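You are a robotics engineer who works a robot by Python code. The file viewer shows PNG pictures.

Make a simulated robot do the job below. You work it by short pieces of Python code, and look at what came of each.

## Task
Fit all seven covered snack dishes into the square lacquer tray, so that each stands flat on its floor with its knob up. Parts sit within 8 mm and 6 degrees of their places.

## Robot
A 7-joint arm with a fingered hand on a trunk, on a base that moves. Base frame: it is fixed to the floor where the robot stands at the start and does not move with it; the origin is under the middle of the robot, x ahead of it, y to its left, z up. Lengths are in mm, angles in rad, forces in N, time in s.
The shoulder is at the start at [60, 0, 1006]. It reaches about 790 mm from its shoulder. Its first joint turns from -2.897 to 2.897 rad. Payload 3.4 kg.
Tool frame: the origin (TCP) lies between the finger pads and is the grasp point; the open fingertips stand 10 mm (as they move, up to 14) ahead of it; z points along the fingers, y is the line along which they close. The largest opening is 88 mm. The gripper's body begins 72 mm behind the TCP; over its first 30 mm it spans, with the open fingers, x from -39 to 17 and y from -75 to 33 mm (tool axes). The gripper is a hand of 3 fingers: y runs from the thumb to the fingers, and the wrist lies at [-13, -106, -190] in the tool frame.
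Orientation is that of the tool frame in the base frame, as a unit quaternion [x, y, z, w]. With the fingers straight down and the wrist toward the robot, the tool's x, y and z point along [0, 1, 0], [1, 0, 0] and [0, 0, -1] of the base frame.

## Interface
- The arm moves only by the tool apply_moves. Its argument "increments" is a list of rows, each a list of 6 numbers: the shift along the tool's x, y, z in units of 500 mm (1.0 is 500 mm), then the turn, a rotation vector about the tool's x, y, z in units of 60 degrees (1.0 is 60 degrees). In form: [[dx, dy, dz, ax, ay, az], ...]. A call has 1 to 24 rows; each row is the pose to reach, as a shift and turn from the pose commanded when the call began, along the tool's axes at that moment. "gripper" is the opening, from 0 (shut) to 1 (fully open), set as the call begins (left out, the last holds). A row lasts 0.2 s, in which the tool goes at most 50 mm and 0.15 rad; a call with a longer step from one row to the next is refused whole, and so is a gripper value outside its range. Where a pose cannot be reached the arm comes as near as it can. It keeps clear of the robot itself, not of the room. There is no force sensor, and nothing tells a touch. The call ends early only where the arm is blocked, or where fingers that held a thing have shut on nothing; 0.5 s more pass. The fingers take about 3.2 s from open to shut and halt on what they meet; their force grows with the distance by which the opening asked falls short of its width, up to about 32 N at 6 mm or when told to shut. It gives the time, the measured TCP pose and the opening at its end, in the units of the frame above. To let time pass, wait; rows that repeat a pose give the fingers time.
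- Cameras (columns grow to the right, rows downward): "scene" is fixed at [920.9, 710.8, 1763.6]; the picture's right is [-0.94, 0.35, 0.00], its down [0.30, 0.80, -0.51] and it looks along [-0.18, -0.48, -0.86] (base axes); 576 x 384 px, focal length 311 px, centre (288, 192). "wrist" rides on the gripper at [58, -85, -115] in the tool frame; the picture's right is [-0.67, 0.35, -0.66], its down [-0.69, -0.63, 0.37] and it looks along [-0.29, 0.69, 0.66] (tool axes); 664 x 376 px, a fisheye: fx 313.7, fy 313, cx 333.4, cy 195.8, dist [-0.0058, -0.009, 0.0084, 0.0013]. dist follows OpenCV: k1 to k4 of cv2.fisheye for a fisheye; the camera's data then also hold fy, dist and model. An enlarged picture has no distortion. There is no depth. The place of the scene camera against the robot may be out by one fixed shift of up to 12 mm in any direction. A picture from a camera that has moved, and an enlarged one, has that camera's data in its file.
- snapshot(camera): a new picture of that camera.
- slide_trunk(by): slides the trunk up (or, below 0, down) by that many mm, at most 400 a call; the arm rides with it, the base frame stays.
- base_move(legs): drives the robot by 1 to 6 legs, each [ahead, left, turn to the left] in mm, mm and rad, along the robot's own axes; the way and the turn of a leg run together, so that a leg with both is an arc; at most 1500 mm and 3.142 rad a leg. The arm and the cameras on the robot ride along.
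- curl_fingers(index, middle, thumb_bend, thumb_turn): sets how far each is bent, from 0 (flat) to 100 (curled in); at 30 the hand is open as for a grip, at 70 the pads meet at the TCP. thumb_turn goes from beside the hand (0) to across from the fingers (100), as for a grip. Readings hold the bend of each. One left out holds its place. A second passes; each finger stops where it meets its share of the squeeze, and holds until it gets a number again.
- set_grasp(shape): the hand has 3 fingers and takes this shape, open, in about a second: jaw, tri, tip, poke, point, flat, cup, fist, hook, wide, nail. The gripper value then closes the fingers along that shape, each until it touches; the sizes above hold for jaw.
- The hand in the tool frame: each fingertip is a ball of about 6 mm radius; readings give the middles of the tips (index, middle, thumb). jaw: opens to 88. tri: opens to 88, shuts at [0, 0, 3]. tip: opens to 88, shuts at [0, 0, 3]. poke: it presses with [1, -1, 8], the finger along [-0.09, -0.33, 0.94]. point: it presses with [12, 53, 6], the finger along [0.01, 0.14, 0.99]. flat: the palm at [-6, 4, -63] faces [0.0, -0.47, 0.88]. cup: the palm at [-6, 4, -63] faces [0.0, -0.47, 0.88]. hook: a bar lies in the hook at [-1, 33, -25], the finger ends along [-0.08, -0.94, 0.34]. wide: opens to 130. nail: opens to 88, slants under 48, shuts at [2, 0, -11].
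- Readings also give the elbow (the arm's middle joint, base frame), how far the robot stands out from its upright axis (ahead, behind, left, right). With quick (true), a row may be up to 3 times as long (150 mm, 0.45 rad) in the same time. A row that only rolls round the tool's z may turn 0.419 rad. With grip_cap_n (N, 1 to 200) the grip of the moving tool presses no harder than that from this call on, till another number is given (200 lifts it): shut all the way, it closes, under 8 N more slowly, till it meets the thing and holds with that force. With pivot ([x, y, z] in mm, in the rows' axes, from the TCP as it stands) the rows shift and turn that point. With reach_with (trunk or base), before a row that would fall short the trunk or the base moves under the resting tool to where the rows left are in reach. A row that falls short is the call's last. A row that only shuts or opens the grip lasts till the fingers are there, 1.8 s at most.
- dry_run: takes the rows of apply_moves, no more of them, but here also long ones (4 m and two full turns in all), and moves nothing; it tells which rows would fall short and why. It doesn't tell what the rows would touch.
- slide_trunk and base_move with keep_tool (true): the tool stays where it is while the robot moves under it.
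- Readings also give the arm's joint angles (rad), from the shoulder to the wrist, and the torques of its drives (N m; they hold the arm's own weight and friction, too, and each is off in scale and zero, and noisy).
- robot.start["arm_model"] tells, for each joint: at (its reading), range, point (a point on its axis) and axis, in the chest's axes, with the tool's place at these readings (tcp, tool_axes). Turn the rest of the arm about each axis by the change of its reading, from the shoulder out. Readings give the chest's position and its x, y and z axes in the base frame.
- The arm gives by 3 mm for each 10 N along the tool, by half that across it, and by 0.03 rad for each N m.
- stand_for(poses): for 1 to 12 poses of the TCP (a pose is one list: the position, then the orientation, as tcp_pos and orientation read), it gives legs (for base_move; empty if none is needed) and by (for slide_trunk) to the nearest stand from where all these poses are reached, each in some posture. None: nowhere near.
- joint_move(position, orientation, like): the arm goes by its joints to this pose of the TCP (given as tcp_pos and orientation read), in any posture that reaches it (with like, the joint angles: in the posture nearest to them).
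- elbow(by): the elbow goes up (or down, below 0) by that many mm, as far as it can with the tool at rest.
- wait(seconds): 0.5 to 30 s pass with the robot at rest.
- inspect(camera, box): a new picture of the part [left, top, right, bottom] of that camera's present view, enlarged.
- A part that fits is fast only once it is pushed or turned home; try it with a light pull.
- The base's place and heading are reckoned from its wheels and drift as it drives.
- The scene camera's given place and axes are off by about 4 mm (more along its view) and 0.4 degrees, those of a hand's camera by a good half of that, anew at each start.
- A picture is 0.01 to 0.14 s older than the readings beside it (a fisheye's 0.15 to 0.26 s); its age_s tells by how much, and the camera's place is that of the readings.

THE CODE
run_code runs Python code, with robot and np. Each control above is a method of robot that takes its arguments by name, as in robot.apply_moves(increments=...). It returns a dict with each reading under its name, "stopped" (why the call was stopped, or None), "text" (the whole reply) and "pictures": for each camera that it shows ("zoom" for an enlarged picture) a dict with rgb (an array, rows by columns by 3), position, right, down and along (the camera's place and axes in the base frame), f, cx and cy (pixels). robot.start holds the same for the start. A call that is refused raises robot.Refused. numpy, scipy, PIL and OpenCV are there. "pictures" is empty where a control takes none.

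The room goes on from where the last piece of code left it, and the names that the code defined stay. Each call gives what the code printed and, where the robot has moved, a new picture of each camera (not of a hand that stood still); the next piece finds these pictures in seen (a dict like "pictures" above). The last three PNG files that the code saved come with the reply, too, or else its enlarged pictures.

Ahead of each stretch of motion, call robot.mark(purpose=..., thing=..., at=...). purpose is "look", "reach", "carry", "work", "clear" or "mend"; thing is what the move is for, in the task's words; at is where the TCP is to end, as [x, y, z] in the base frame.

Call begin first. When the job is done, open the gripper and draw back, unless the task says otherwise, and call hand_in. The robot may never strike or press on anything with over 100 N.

Request:
begin()

```text
The code runs in /workdir/runs/start0.
t: 0.0
tcp_pos: [392.0, -210.9, 1058.1]
orientation: [0.707, 0.707, 0.0, 0.0]
grip_width: 87.9
shape: jaw
bend: [30.0, 30.0, 30.0, 97.0]
fingertips: [[6.0, 49.2, 2.7], [-9.2, 49.2, 3.2], [-0.8, -49.6, 1.1]]
joint angles: [0.826, -0.105, 0.04, 1.854, 0.545, 0.977, -0.998]
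joint torques: [-0.45, -7.78, -0.02, -3.77, 0.55, -0.33, -0.03]
elbow: [66.3, -3.7, 1268.0]
trunk travel left (down, up): [-479.0, 111.0]
robot x, y, heading: [-2.4, -0.8, 0.001]
stands out: [455.0, 245.0, 241.0, 276.0]
chest position: [-0.2, -0.5, 1005.0]
chest axes: [[1.0, 0.0, 0.0006], [0.0, 1.0, -0.0003], [-0.0006, 0.0003, 1.0]]
at 0 s; pictures: scene, wrist
```

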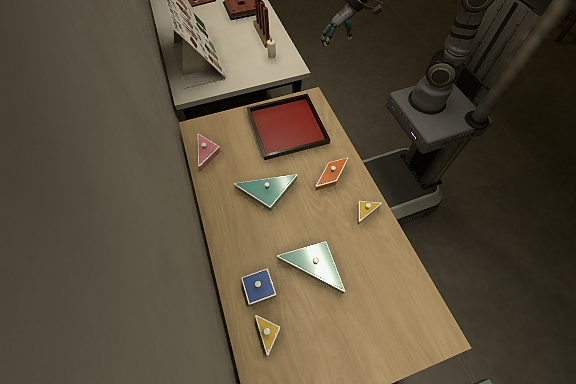

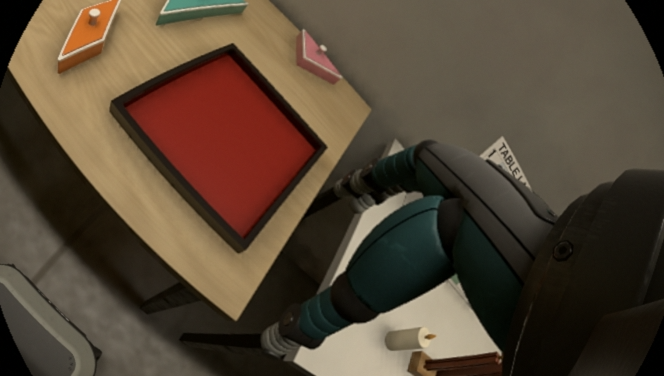

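```python
import numpy as np, cv2, json, os
from PIL import Image
print(robot.start.keys())
print(robot.start['arm_model'])
for k,v in robot.start['pictures'].items():
    print(k,{a:b for a,b in v.items() if a!='rgb'})
r=robot.inspect(camera='scene',box=[170,70,410,230])
z1=r['pictures']['zoom']
print({a:b for a,b in z1.items() if a!='rgb'}, z1['rgb'].shape)
r=robot.inspect(camera='scene',box=[190,210,430,370])
z2=r['pictures']['zoom']
print(r['text'])
```

```text
dict_keys(['stopped', 'text', 't', 'tcp_pos', 'orientation', 'grip_width', 'shape', 'bend', 'fingertips', 'joint angles', 'joint torques', 'elbow', 'trunk travel left (down, up)', 'robot x, y, heading', 'stands out', 'chest position', 'chest axes', 'pictures', 'arm_model'])
{'at': [0.82624, -0.10542, 0.04067, 1.85354, 0.54419, 0.97704, -0.99815], 'range': [[-2.86234, 2.86234], [-1.46608, 2.05949], [-2.56563, 2.56563], [0.03491, 2.56563], [-2.86234, 2.86234], [-2.00713, 2.00713], [-3.00197, 3.00197]], 'point': [[60.5, -0.2, -153.2], [60.6, -0.3, 0.3], [55.1, 5.8, 78.0], [66.3, -4.3, 262.8], [139.7, -77.7, 279.0], [286.6, -224.9, 241.5], [328.7, -224.9, 185.6]], 'axis': [[-0.0006, 0.0003, -1.0], [0.7354, 0.6777, -0.0002], [-0.0707, 0.0771, 0.9945], [0.7074, 0.7068, -0.0045], [0.6951, -0.6968, -0.1771], [0.6716, 0.5415, 0.5056], [0.6014, 0.0001, -0.799]], 'slides': [False, False, False, False, False, False, False], 'tcp': [392.4, -212.2, 51.7], 'tool_axes': [[0.0002, 1.0, 0.0003], [1.0, -0.0002, -0.0005], [-0.0005, 0.0003, -1.0]]}
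scene {'position': array([ 920.9,  710.8, 1763.6]), 'right': array([-0.9351,  0.3544,  0.    ]), 'down': array([ 0.3045,  0.8035, -0.5115]), 'along': array([-0.1813, -0.4783, -0.8593]), 'f': 311.4, 'cx': 288.0, 'cy': 192.0, 'age_s': 0.053}
wrist {'position': array([ 305.2, -152. , 1172.8]), 'right': array([ 0.3474, -0.6699,  0.6562]), 'down': array([-0.6301, -0.685 , -0.3658]), 'along': array([ 0.6945, -0.2863, -0.66  ]), 'f': 313.7, 'cx': 333.4, 'cy': 195.8, 'fy': 313.0, 'dist': array([-0.0058, -0.009 ,  0.0084,  0.0013]), 'model': 'fisheye', 'age_s': 0.245}
{'position': array([ 920.9,  710.8, 1763.6]), 'right': array([-0.9351,  0.3544,  0.    ]), 'down': array([ 0.3045,  0.8035, -0.5115]), 'along': array([-0.1813, -0.4783, -0.8593]), 'f': 747.4, 'cx': 283.2, 'cy': 292.8, 'age_s': 0.053} (384, 576, 3)
2.40 times; it has an f, cx and cy of its own
at 0 s; pictures: 002_zoom.png, 003_zoom.png
```

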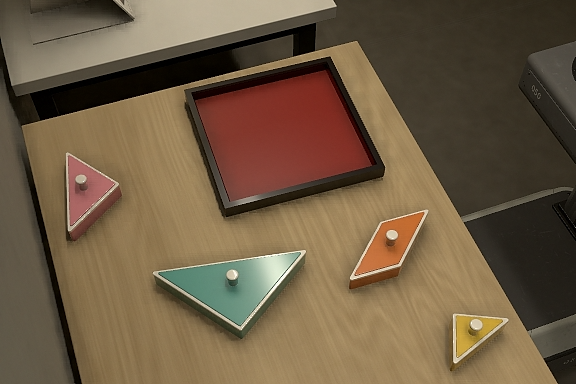

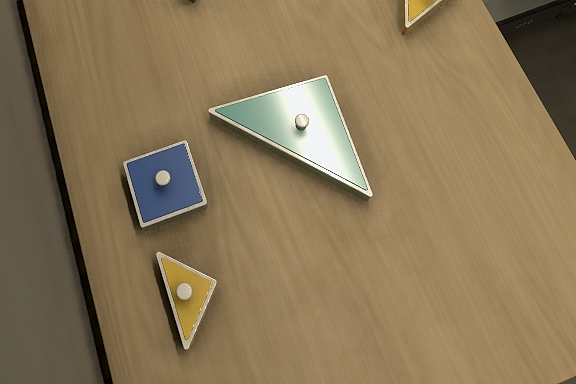

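```python
Z={}
def zoom(cam,cx,cy,w):
    W,H=(576,384) if cam=='scene' else (664,376)
    h=w*H/W
    r=robot.inspect(camera=cam,box=[int(round(cx-w/2)),int(round(cy-h/2)),int(round(cx+w/2)),int(round(cy+h/2))])
    return r['pictures']['zoom']
for n,(x,y) in dict(tray=(289,126),pink=(207,151),L1=(266,189),par=(333,173),S1=(369,211),L2=(312,266),sq=(258,286),S2=(267,334)).items():
    Z[n]=zoom('scene',x,y,108 if n=='tray' else 96)
def mont(ims,cols,name):
    h=max(i.shape[0] for i in ims); w=max(i.shape[1] for i in ims)
    rows=(len(ims)+cols-1)//cols
    M=np.zeros((rows*h,cols*w,3),np.uint8)
    for k,i in enumerate(ims):
        M[(k//cols)*h:(k//cols)*h+i.shape[0],(k%cols)*w:(k%cols)*w+i.shape[1]]=i
    Image.fromarray(M).save(name)
mont([Z[n]['rgb'] for n in ['tray','pink','L1','par']],2,'a.png')
mont([Z[n]['rgb'] for n in ['S1','L2','sq','S2']],2,'b.png')
c=zoom('scene',215,50,150)
mont([c['rgb']],1,'c.png')
```

```text
at 0 s; pictures: a.png, b.png, c.png
```

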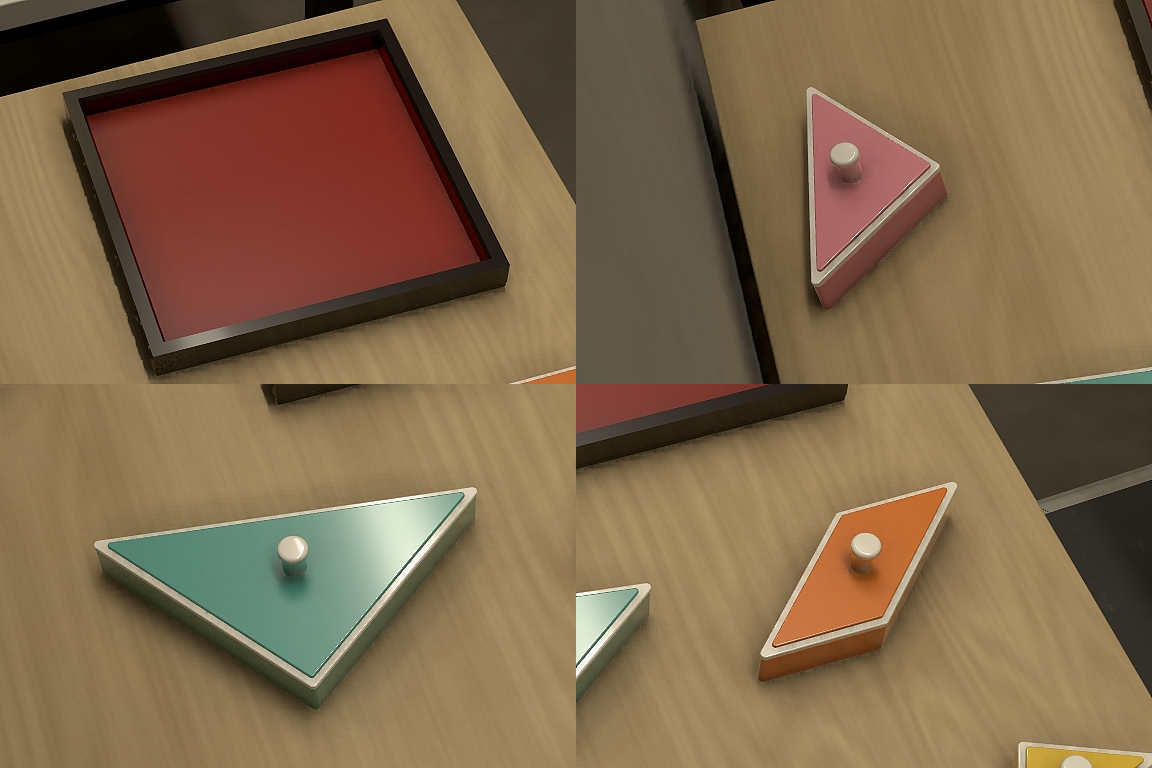

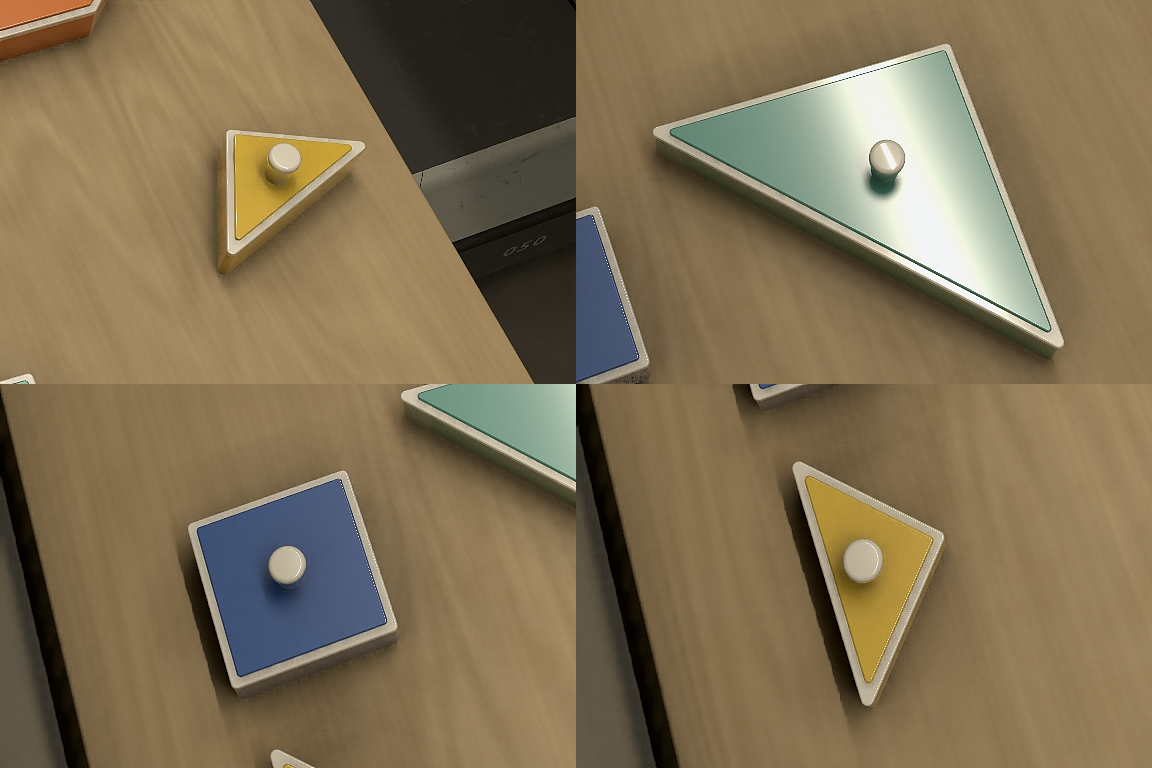

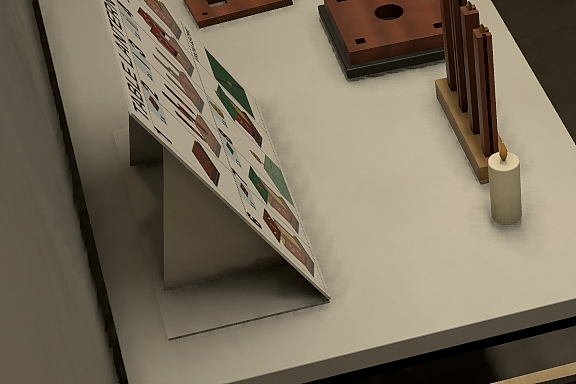

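```python
W={}
W['tray']=zoom('wrist',220,147,400)
W['par']=zoom('wrist',95,45,160)
W['pink']=zoom('wrist',318,56,120)
W['L1']=zoom('wrist',205,40,140)
for k,v in W.items(): print(k,{a:b for a,b in v.items() if a!='rgb'}, v['rgb'].shape)
mont([W[n]['rgb'] for n in ['tray','par','pink','L1']],2,'a.png')
```

```text
tray {'position': array([ 305.2, -152. , 1172.8]), 'right': array([ 0.3474, -0.6699,  0.6562]), 'down': array([-0.6301, -0.685 , -0.3658]), 'along': array([ 0.6945, -0.2863, -0.66  ]), 'f': 268.2, 'cx': 575.0, 'cy': 575.0, 'age_s': 0.245} (664, 664, 3)
par {'position': array([ 305.2, -152. , 1172.8]), 'right': array([ 0.3474, -0.6699,  0.6562]), 'down': array([-0.6301, -0.685 , -0.3658]), 'along': array([ 0.6945, -0.2863, -0.66  ]), 'f': 378.1, 'cx': 810.6, 'cy': 810.6, 'age_s': 0.245} (664, 664, 3)
pink {'position': array([ 305.2, -152. , 1172.8]), 'right': array([ 0.3474, -0.6699,  0.6562]), 'down': array([-0.6301, -0.685 , -0.3658]), 'along': array([ 0.6945, -0.2863, -0.66  ]), 'f': 1522.8, 'cx': 419.6, 'cy': 1085.0, 'age_s': 0.245} (664, 664, 3)
L1 {'position': array([ 305.2, -152. , 1172.8]), 'right': array([ 0.3474, -0.6699,  0.6562]), 'down': array([-0.6301, -0.685 , -0.3658]), 'along': array([ 0.6945, -0.2863, -0.66  ]), 'f': 965.1, 'cx': 854.9, 'cy': 944.3, 'age_s': 0.245} (664, 664, 3)
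at 0 s; pictures: a.png
```

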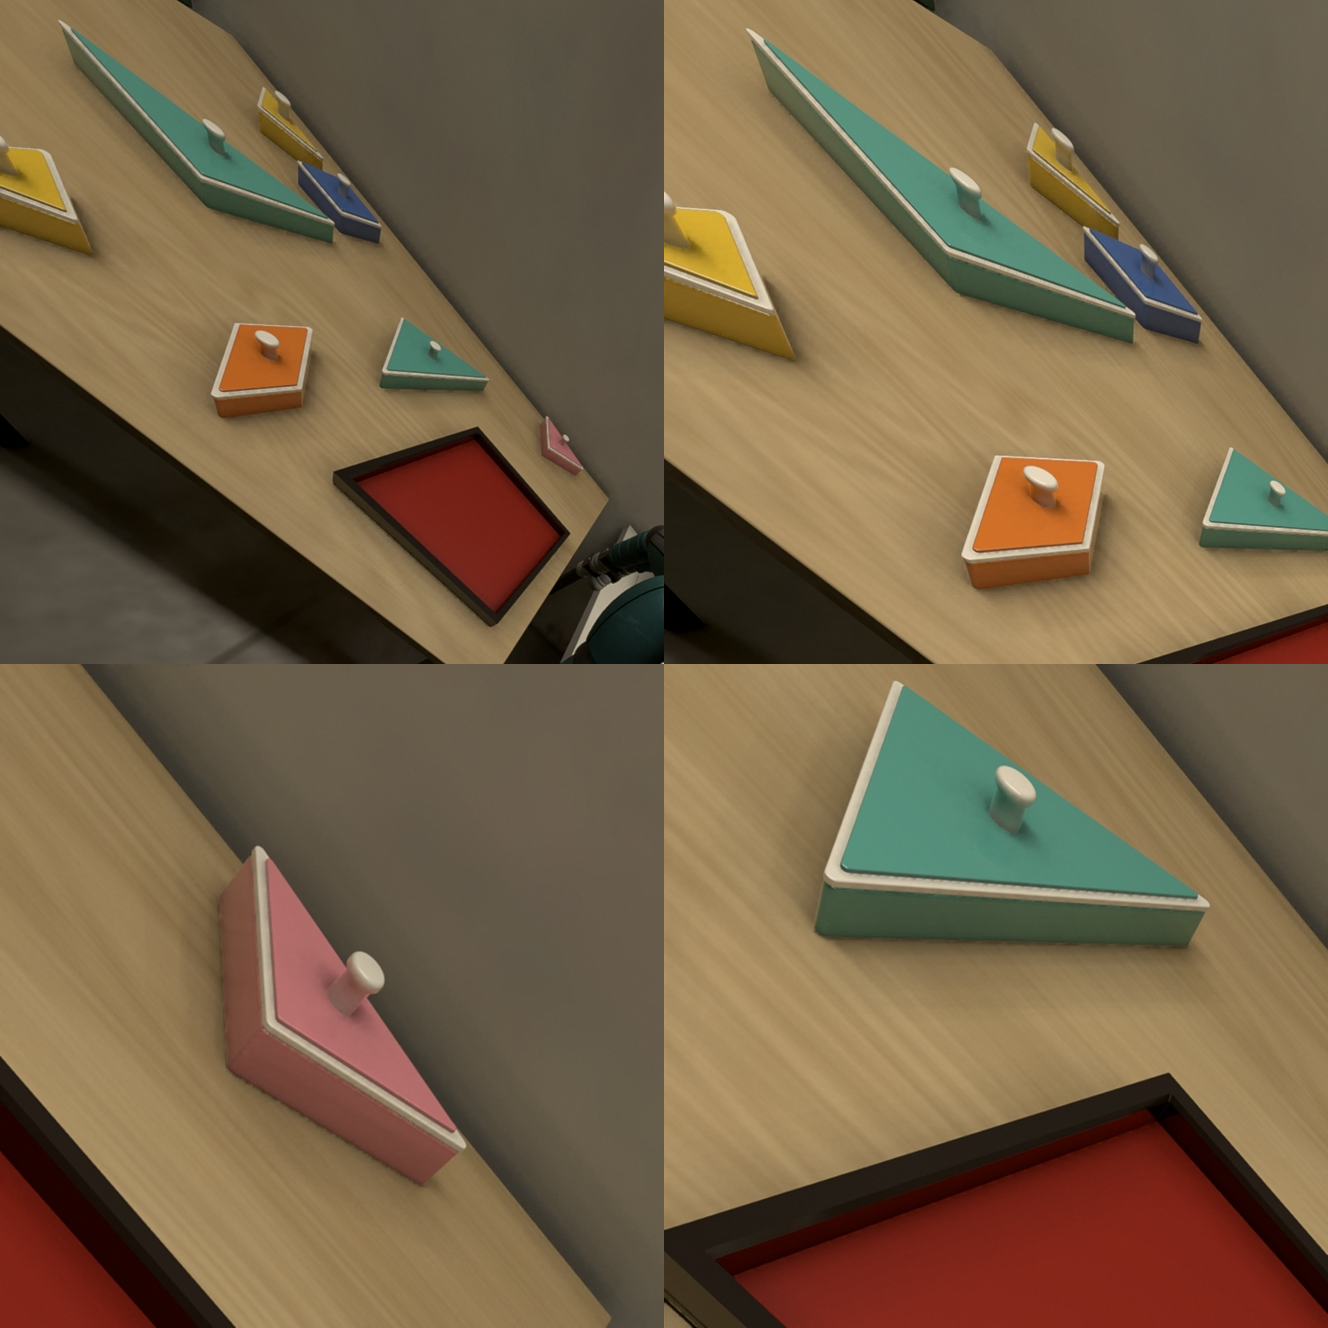

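```python
from scipy.spatial.transform import Rotation as Rot
from scipy.optimize import least_squares
def Rc(c):
    M=np.array([c['right'],c['down'],c['along']]).T
    u,s,vt=np.linalg.svd(M); return u@vt
def ray(c,u,v):
    if c.get('model')=='fisheye':
        K=np.array([[c['f'],0,c['cx']],[0,c['fy'],c['cy']],[0,0,1.]])
        p=cv2.fisheye.undistortPoints(np.array([[[u,v]]],float),K,np.array(c['dist']))[0,0]
        d=np.array([p[0],p[1],1])
    else: d=np.array([(u-c['cx'])/c['f'],(v-c['cy'])/c['f'],1])
    d=Rc(c)@d
    return np.array(c['position'],float),d/np.linalg.norm(d)
def proj(c,P):
    P=np.atleast_2d(P); q=(P-c['position'])@Rc(c)
    if c.get('model')=='fisheye':
        r=np.hypot(q[:,0],q[:,1]); th=np.arctan2(r,q[:,2]); k=c['dist']
        td=th*(1+k[0]*th**2+k[1]*th**4+k[2]*th**6+k[3]*th**8)
        return np.c_[c['cx']+c['f']*td*q[:,0]/r,c['cy']+c['fy']*td*q[:,1]/r]
    return np.c_[c['cx']+c['f']*q[:,0]/q[:,2],c['cy']+c['f']*q[:,1]/q[:,2]]
def onz(c,u,v,z):
    o,d=ray(c,u,v); return o+d*(z-o[2])/d[2]
def tri(rays):
    A=np.zeros((3,3));b=np.zeros(3)
    for o,d in rays:
        M=np.eye(3)-np.outer(d,d);A+=M;b+=M@o
    P=np.linalg.solve(A,b)
    return P,[np.round((np.eye(3)-np.outer(d,d))@(P-o),1) for o,d in rays]
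np.set_printoptions(suppress=True,precision=3,linewidth=160)
KS=dict(pink=(268.5,154.5),L1=(293,164.5),par=(290,161),S1=(284,157),L2=(311,156),sq=(287,180),S2=(286,176))
KW=dict(pink=('pink',366,306),L1=('L1',352,119),par=('par',377,477),L2=('par',301,181),sq=('par',486,254),S2=('par',398,139))
for n,(w,u,v) in KW.items():
    print(n,tri([ray(Z[n],*KS[n]),ray(W[w],u,v)]))
for s,w in [((64,93),(570,533)),((387,19),(496,624)),((509,264),(333,472)),((153,356),(478,427))]:
    print(tri([ray(Z['tray'],*s),ray(W['tray'],*w)]))
print('table corner',tri([ray(Z['pink'],696-576,20),ray(W['pink'],611,1319-664)]))
```

```text
pink (array([950.065, -96.569, 855.343]), [array([-0.4,  0.8, -0.7]), array([ 0.4, -0.8,  0.7])])
L1 (array([788.071, 148.32 , 854.676]), [array([ 1.6, -1.7,  0.8]), array([-1.6,  1.7, -0.8])])
par (array([547.85 , 166.246, 856.695]), [array([ 4.4, -3.3,  0.1]), array([-4.4,  3.3, -0.1])])
L2 (array([738.612, 453.381, 852.1  ]), [array([ 3.9, -2.9, -0. ]), array([-3.9,  2.9,  0. ])])
sq (array([923.236, 459.241, 850.768]), [array([ 3. , -2.7,  0.7]), array([-3. ,  2.7, -0.7])])
S2 (array([939.681, 588.334, 849.79 ]), [array([ 2.8, -2.3,  0.3]), array([-2.8,  2.3, -0.3])])
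(array([ 739.008, -244.836,  835.149]), [array([-0.6,  1.1, -1. ]), array([ 0.6, -1.1,  1. ])])
(array([ 476.556, -228.634,  841.345]), [array([ 0.4, -0.4,  0.3]), array([-0.4,  0.4, -0.3])])
(array([491.281,  27.694, 834.105]), [array([ 3.5, -2.9,  0.5]), array([-3.5,  2.9, -0.5])])
(array([755.402,  13.536, 829.765]), [array([ 1. , -1.2,  0.7]), array([-1. ,  1.2, -0.7])])
table corner (array([1020.268, -291.931,  804.918]), [array([-0.7,  1.8, -2. ]), array([ 0.7, -1.8,  2. ])])
at 0 s; pictures: none, as the robot has not moved
```

```python
def rect(c,x0,y0,half,z,s):
    # top-down: image up = +x, image left = +y
    n=int(2*half*s)
    a=(np.arange(n)+0.5)/s-half
    X=x0-a[:,None]+0*a[None,:]; Y=y0-a[None,:]+0*a[:,None]
    P=np.c_[X.ravel(),Y.ravel(),np.full(X.size,z)]
    uv=proj(c,P).reshape(n,n,2).astype(np.float32)
    return cv2.remap(c['rgb'],uv[...,0]-0.5,uv[...,1]-0.5,cv2.INTER_CUBIC)
CS=dict(pink=[(808-576,85),(942-576,166),(812-576,289)],
 L1=[(91,544-384),(481,486-384),(315,689-384)],
 par=[(836-576,513-384),(960-576,480-384),(888-576,622-384),(758-576,659-384)],
 S1=[(227,129),(370,142),(228,257)],
 L2=[(648-576,131),(949-576,43),(1066-576,351)],
 sq=[(187,525-384),(346,470-384),(398,629-384),(233,688-384)],
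 S2=[(791-576,458-384),(945-576,535-384),(867-576,711-384)])
for n,c in CS.items():
    P=np.array([onz(Z[n],u,v,831) for u,v in c])[:,:2]
    e=np.roll(P,-1,0)-P
    print(n,P.round(1).tolist(),'len',np.linalg.norm(e,axis=1).round(1),'ang',np.degrees(np.arctan2(e[:,1],e[:,0])).round(1),'cen',P.mean(0).round(1),'knob',onz(Z[n],*KS[n],853).round(1))
for c in [[(64,93),(387,19),(509,264),(153,356)],[(79,99),(379,30),(492,259),(164,342)]]:
    P=np.array([onz(Z['tray'],u,v,833) for u,v in c])[:,:2]
    e=np.roll(P,-1,0)-P
    print(P.round(1).tolist(),'len',np.linalg.norm(e,axis=1).round(1),'ang',np.degrees(np.arctan2(e[:,1],e[:,0])).round(1),'cen',P.mean(0).round(1))
T=[zoom('scene',x,y,48) for x,y in [(251,110),(306,97),(325,142),(266,155)]]
mont([t['rgb'] for t in T],2,'a.png')
TW=[zoom('wrist',x,y,80) for x,y in [(122,106),(231,54),(318,148),(242,238)]]
mont([t['rgb'] for t in TW],2,'b.png')
```

```text
pink [[960.6, -185.4], [895.4, -88.5], [993.4, -23.5]] len [116.8 117.6 165.3] ang [ 123.9   33.6 -101.5] cen [949.8 -99.1] knob [ 950.6 -100.1  853. ]
L1 [[893.6, 90.8], [663.0, 134.0], [801.6, 229.0]] len [234.5 168.  166. ] ang [169.4  34.4 -56.4] cen [786.1 151.2] knob [786.3 149.5 853. ]
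par [[539.9, 125.9], [457.2, 130.2], [544.3, 209.6], [626.7, 206.0]] len [ 82.8 117.9  82.5 118.1] ang [ 177.1   42.4   -2.5 -137.3] cen [542.  167.9] knob [542.  167.4 853. ]
S1 [[509.0, 309.5], [436.8, 345.9], [545.8, 381.7]] len [ 80.9 114.7  81. ] ang [ 153.2   18.2 -117. ] cen [497.2 345.7] knob [497.5 346.  853. ]
L2 [[840.8, 394.2], [675.0, 405.2], [687.7, 571.2]] len [166.1 166.4 234. ] ang [176.2  85.6 -49.1] cen [734.5 456.9] knob [734.9 456.5 853. ]
sq [[961.0, 420.7], [877.7, 422.4], [879.4, 505.6], [962.4, 503.5]] len [83.3 83.2 83.  82.8] ang [178.8  88.8  -1.5 -91. ] cen [920.1 463. ] knob [920.2 462.7 853. ]
S2 [[954.3, 534.5], [898.0, 591.7], [954.9, 647.1]] len [ 80.2  79.4 112.5] ang [134.6  44.2 -90.3] cen [935.7 591.1] knob [936.8 591.1 853. ]
[[739.0, -249.2], [472.3, -236.4], [487.5, 30.1], [755.2, 17.6]] len [266.9 266.9 267.9 267.3] ang [177.2  86.7  -2.7 -93.5] cen [ 613.5 -109.5]
[[730.0, -238.9], [483.1, -227.0], [497.1, 21.4], [744.0, 8.7]] len [247.1 248.8 247.3 248. ] ang [177.2  86.8  -2.9 -93.3] cen [ 613.5 -108.9]
at 0 s; pictures: a.png, b.png
```

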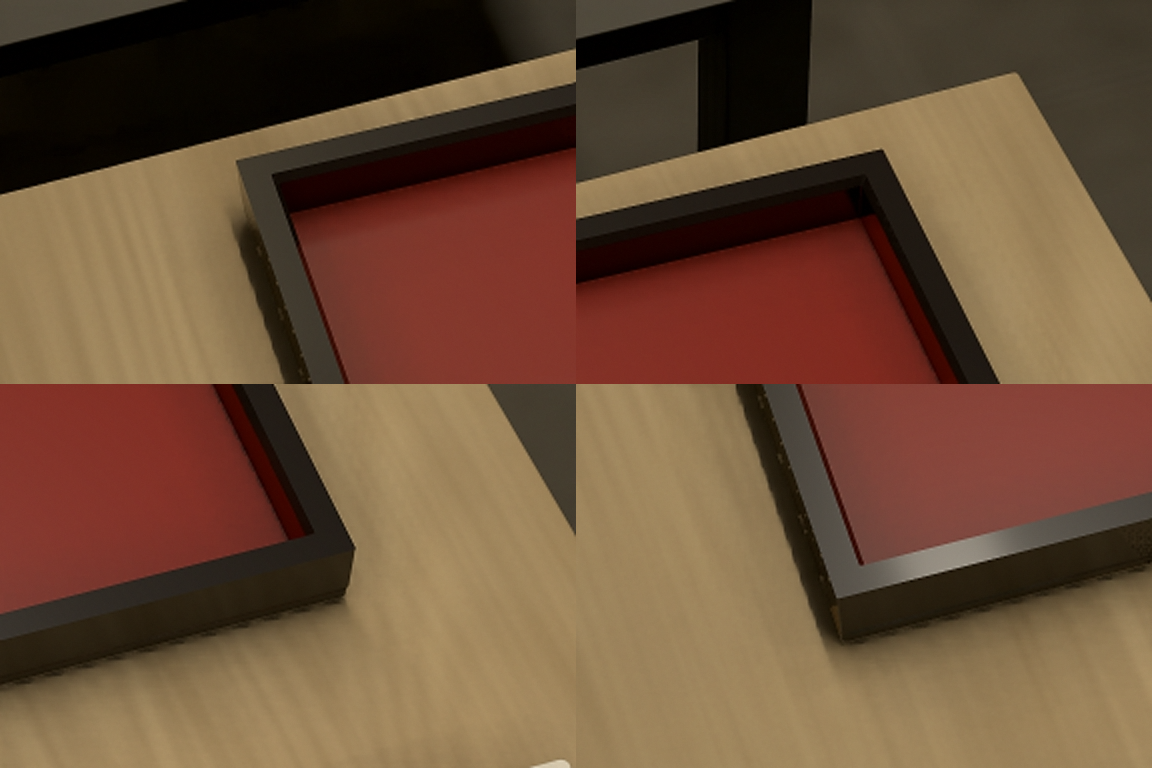

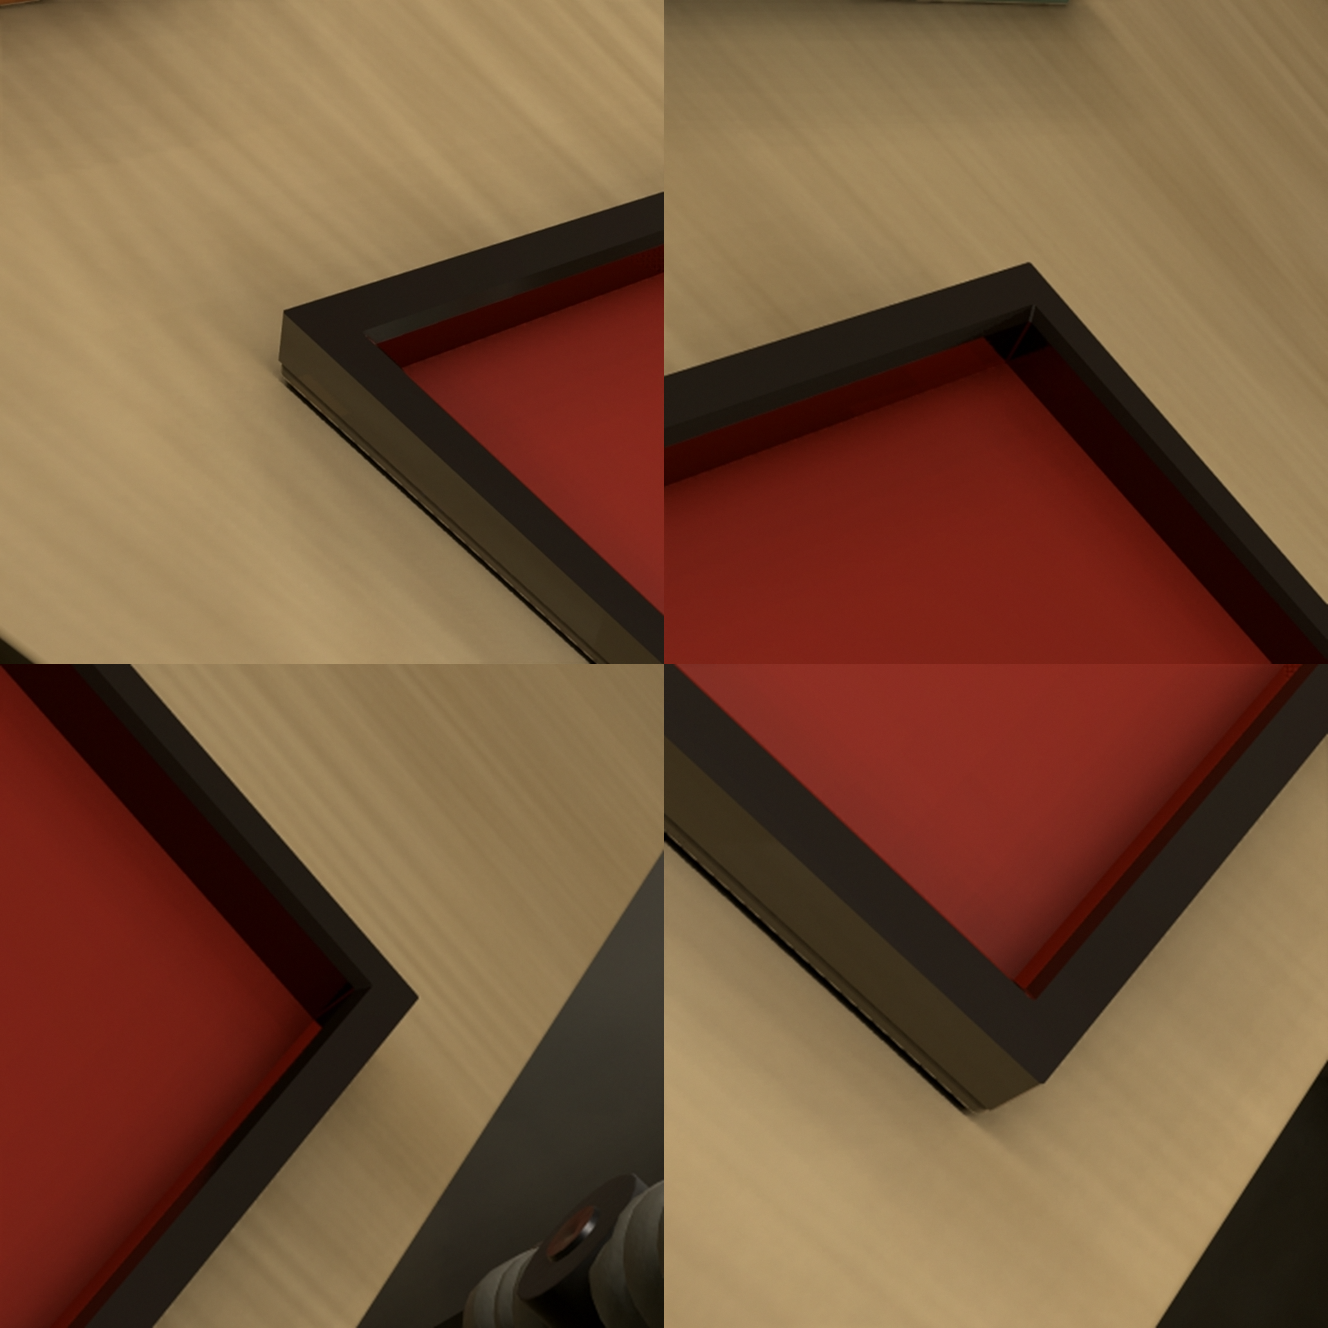

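```python
a=zoom('scene',430,130,180); b=zoom('scene',470,60,210); c=zoom('scene',410,190,120); d=zoom('scene',450,320,180)
mont([a['rgb'],b['rgb'],c['rgb'],d['rgb']],2,'a.png')
RB=[a,b,c,d]
S0=robot.start['pictures']['scene']; W0=robot.start['pictures']['wrist']
for p in [(318.5,87.5),(471,348),(179,122)]: print(onz(S0,*p,804))
e=zoom('wrist',130,290,250); mont([e['rgb']],1,'b.png')
q=[0.7071,0.7071,0,0]
for P in [[950,-99,842],[936,591,842],[786,150,842]]:
    print(robot.stand_for(poses=[P+q])['text'])
```

```text
Traceback (most recent call last):
  File "code6", line 2, in <module>
    a=zoom('scene',430,130,180); b=zoom('scene',470,60,210); c=zoom('scene',410,190,120); d=zoom('scene',450,320,180)
                                   ~~~~^^^^^^^^^^^^^^^^^^^^
  File "code2", line 6, in zoom
    r=robot.inspect(camera=cam,box=[int(round(cx-w/2)),int(round(cy-h/2)),int(round(cx+w/2)),int(round(cy+h/2))])
Refused: -10 is not a number from 0 to 384
at 0 s; pictures: 025_zoom.png
```

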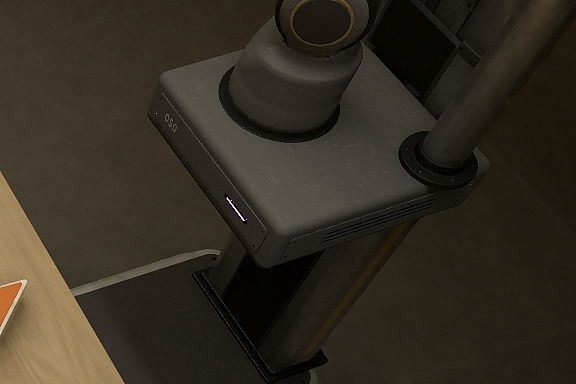

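```python
def zoom(cam,cx,cy,w):
    W_,H=(576,384) if cam=='scene' else (664,376)
    h=w*H/W_ if cam=='scene' else w
    h=min(h,H)
    cx=min(max(cx,w/2),W_-w/2); cy=min(max(cy,h/2),H-h/2)
    l=int(round(cx-w/2)); t=int(round(cy-h/2))
    r=robot.inspect(camera=cam,box=[l,t,min(W_,l+int(round(w))),min(H,t+int(round(h)))])
    return r['pictures']['zoom']
a=zoom('scene',430,130,180); b=zoom('scene',470,60,210); c=zoom('scene',410,190,120); d=zoom('scene',450,320,180)
g=lambda im:(255*(im/255.)**0.6).astype(np.uint8)
mont([g(a['rgb']),g(b['rgb']),g(c['rgb']),g(d['rgb'])],2,'a.png')
RB=[a,b,c,d]
S0=robot.start['pictures']['scene']; W0=robot.start['pictures']['wrist']
for p in [(318.5,87.5),(471,348),(179,122)]: print(onz(S0,*p,804))
for z in [852,800]:
  print(z,[onz(a,*p,z).round() for p in [(160,75),(280,232),(490,165),(280,103),(148,116),(266,268),(438,160)]])
e=zoom('wrist',130,290,200); mont([g(e['rgb'])],1,'b.png')
q=[0.7071,0.7071,0,0]
for P in [[950,-99,842],[936,591,842],[786,150,842]]:
    print(robot.stand_for(poses=[P+q]))
```

```text
[ 397.489 -284.532  804.   ]
[423.462 824.778 804.   ]
[1020.912 -298.652  804.   ]
852 [array([158., -95., 852.]), array([161., 187., 852.]), array([-141.,  188.,  852.]), array([ 40.,   5., 852.]), array([210., -35., 852.]), array([206., 226., 852.]), array([-86., 158., 852.])]
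800 [array([ 114., -141.,  800.]), array([118., 157., 800.]), array([-202.,  158.,  800.]), array([-11., -36., 800.]), array([170., -78., 800.]), array([165., 199., 800.]), array([-144.,  127.,  800.])]
{'stopped': None, 'text': 'legs: [[375.0, 75.0, 0.0]]\nby: -100.0', 'legs': [[375.0, 75.0, 0.0]], 'by': -100.0, 'pictures': {}}
{'stopped': None, 'text': 'legs: [[375.0, 375.0, 0.0]]\nby: -100.0', 'legs': [[375.0, 375.0, 0.0]], 'by': -100.0, 'pictures': {}}
{'stopped': None, 'text': 'legs: [[225.0, 75.0, 0.0]]\nby: -100.0', 'legs': [[225.0, 75.0, 0.0]], 'by': -100.0, 'pictures': {}}
at 0 s; pictures: scene, wrist, a.png, b.png
```

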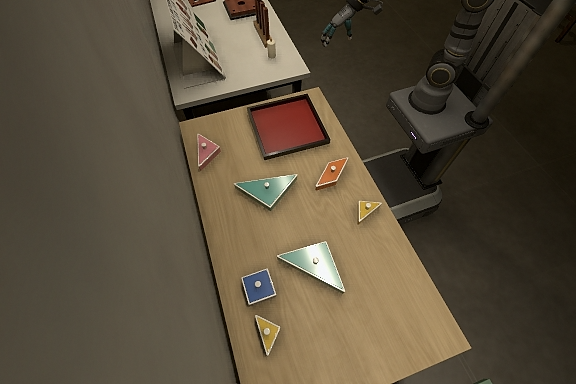

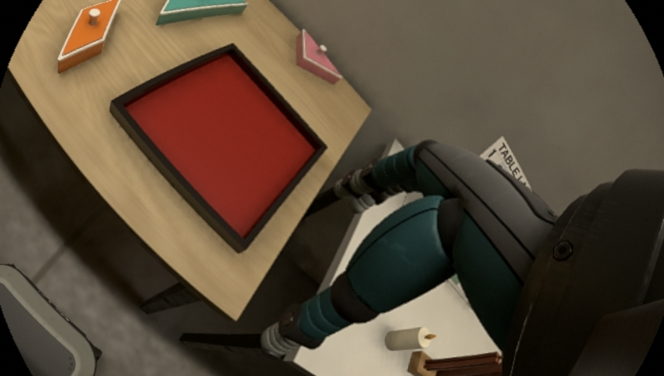

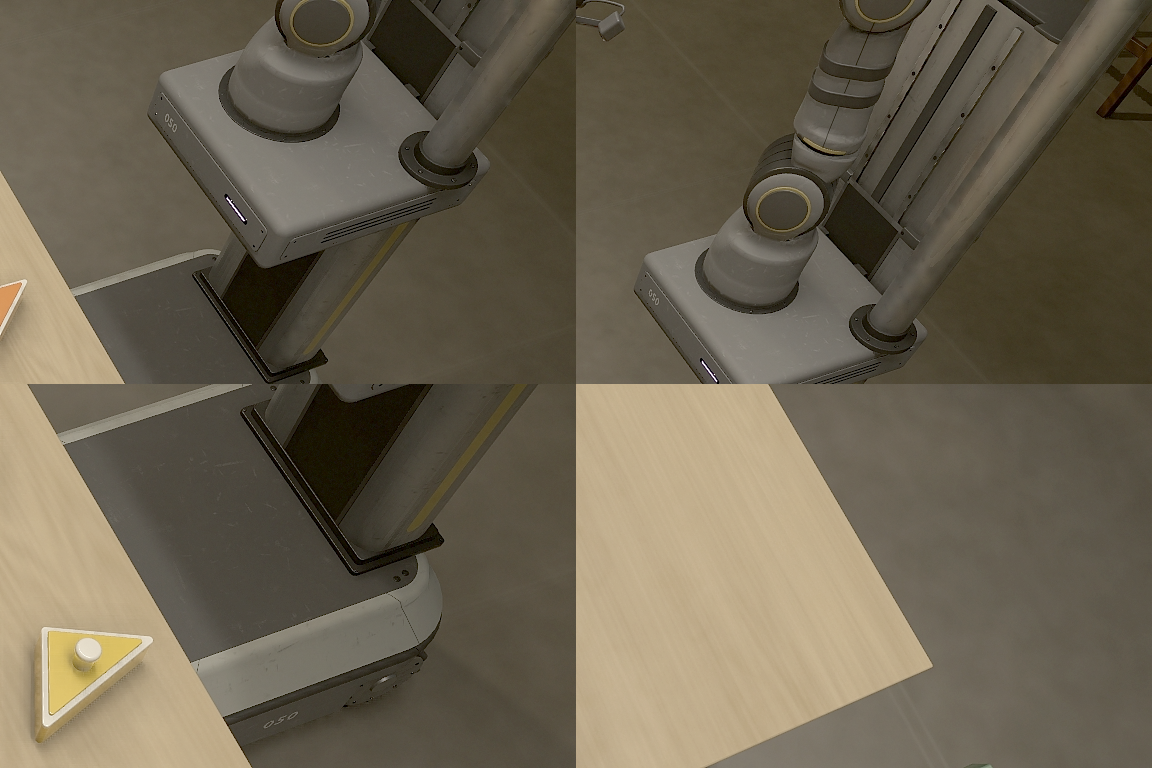

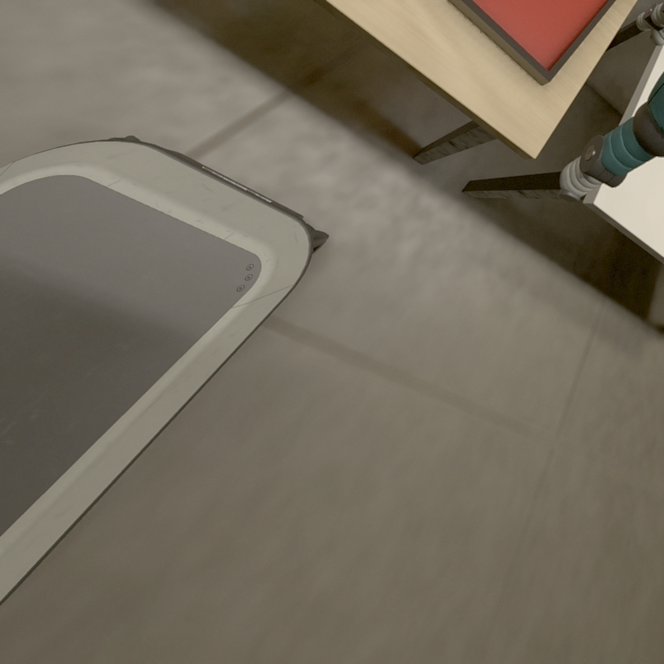

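```python
a=zoom('wrist',92,30,60); b=zoom('wrist',70,60,50); c=zoom('wrist',318,52,56); d=zoom('wrist',180,20,40)
mont([a['rgb'],b['rgb'],c['rgb'],d['rgb']],2,'a.png')
WZ=[a,b,c,d]
print([(x['f'],x['cx'],x['cy']) for x in WZ])
print(a['position'],a['along'])
for z in [0,200,250,300]: print(z,[onz(e,*p,z).round() for p in [(415,161),(465,190),(310,232),(130,140),(327,237),(0,605)]])
for z in [200,250,300]: print(z,[onz(RB[2],*p,z).round() for p in [(241,408-384),(355,574-384),(443,543-384),(230,720-384),(62,435-384)]])
```

```text
[(1088.0, 1616.1, 1222.6), (1250.0, 1934.9, 1168.4), (2477.0, 469.1, 1578.0), (2477.0, 1865.7, 2091.4)]
[ 305.2 -152.  1172.8] [ 0.695 -0.286 -0.66 ]
0 [array([ 443., -237.,    0.]), array([ 449., -413.,    0.]), array([ 219., -168.,    0.]), array([223., 214.,   0.]), array([ 224., -205.,    0.]), array([-233., -229.,    0.])]
200 [array([ 420., -223.,  200.]), array([ 424., -368.,  200.]), array([ 234., -165.,  200.]), array([237., 151., 200.]), array([ 238., -196.,  200.]), array([-142., -216.,  200.])]
250 [array([ 414., -219.,  250.]), array([ 418., -357.,  250.]), array([ 237., -164.,  250.]), array([240., 136., 250.]), array([ 242., -193.,  250.]), array([-119., -213.,  250.])]
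300 [array([ 408., -215.,  300.]), array([ 412., -346.,  300.]), array([ 241., -164.,  300.]), array([244., 120., 300.]), array([ 245., -191.,  300.]), array([ -96., -210.,  300.])]
200 [array([-165., -163.,  200.]), array([-161.,  108.,  200.]), array([-288.,  108.,  200.]), array([ 85., 226., 200.]), array([  75., -207.,  200.])]
250 [array([-130., -135.,  250.]), array([-127.,  127.,  250.]), array([-250.,  127.,  250.]), array([112., 241., 250.]), array([ 102., -177.,  250.])]
300 [array([ -95., -107.,  300.]), array([-92., 146., 300.]), array([-211.,  147.,  300.]), array([138., 257., 300.]), array([ 129., -148.,  300.])]
at 0 s; pictures: a.png
```

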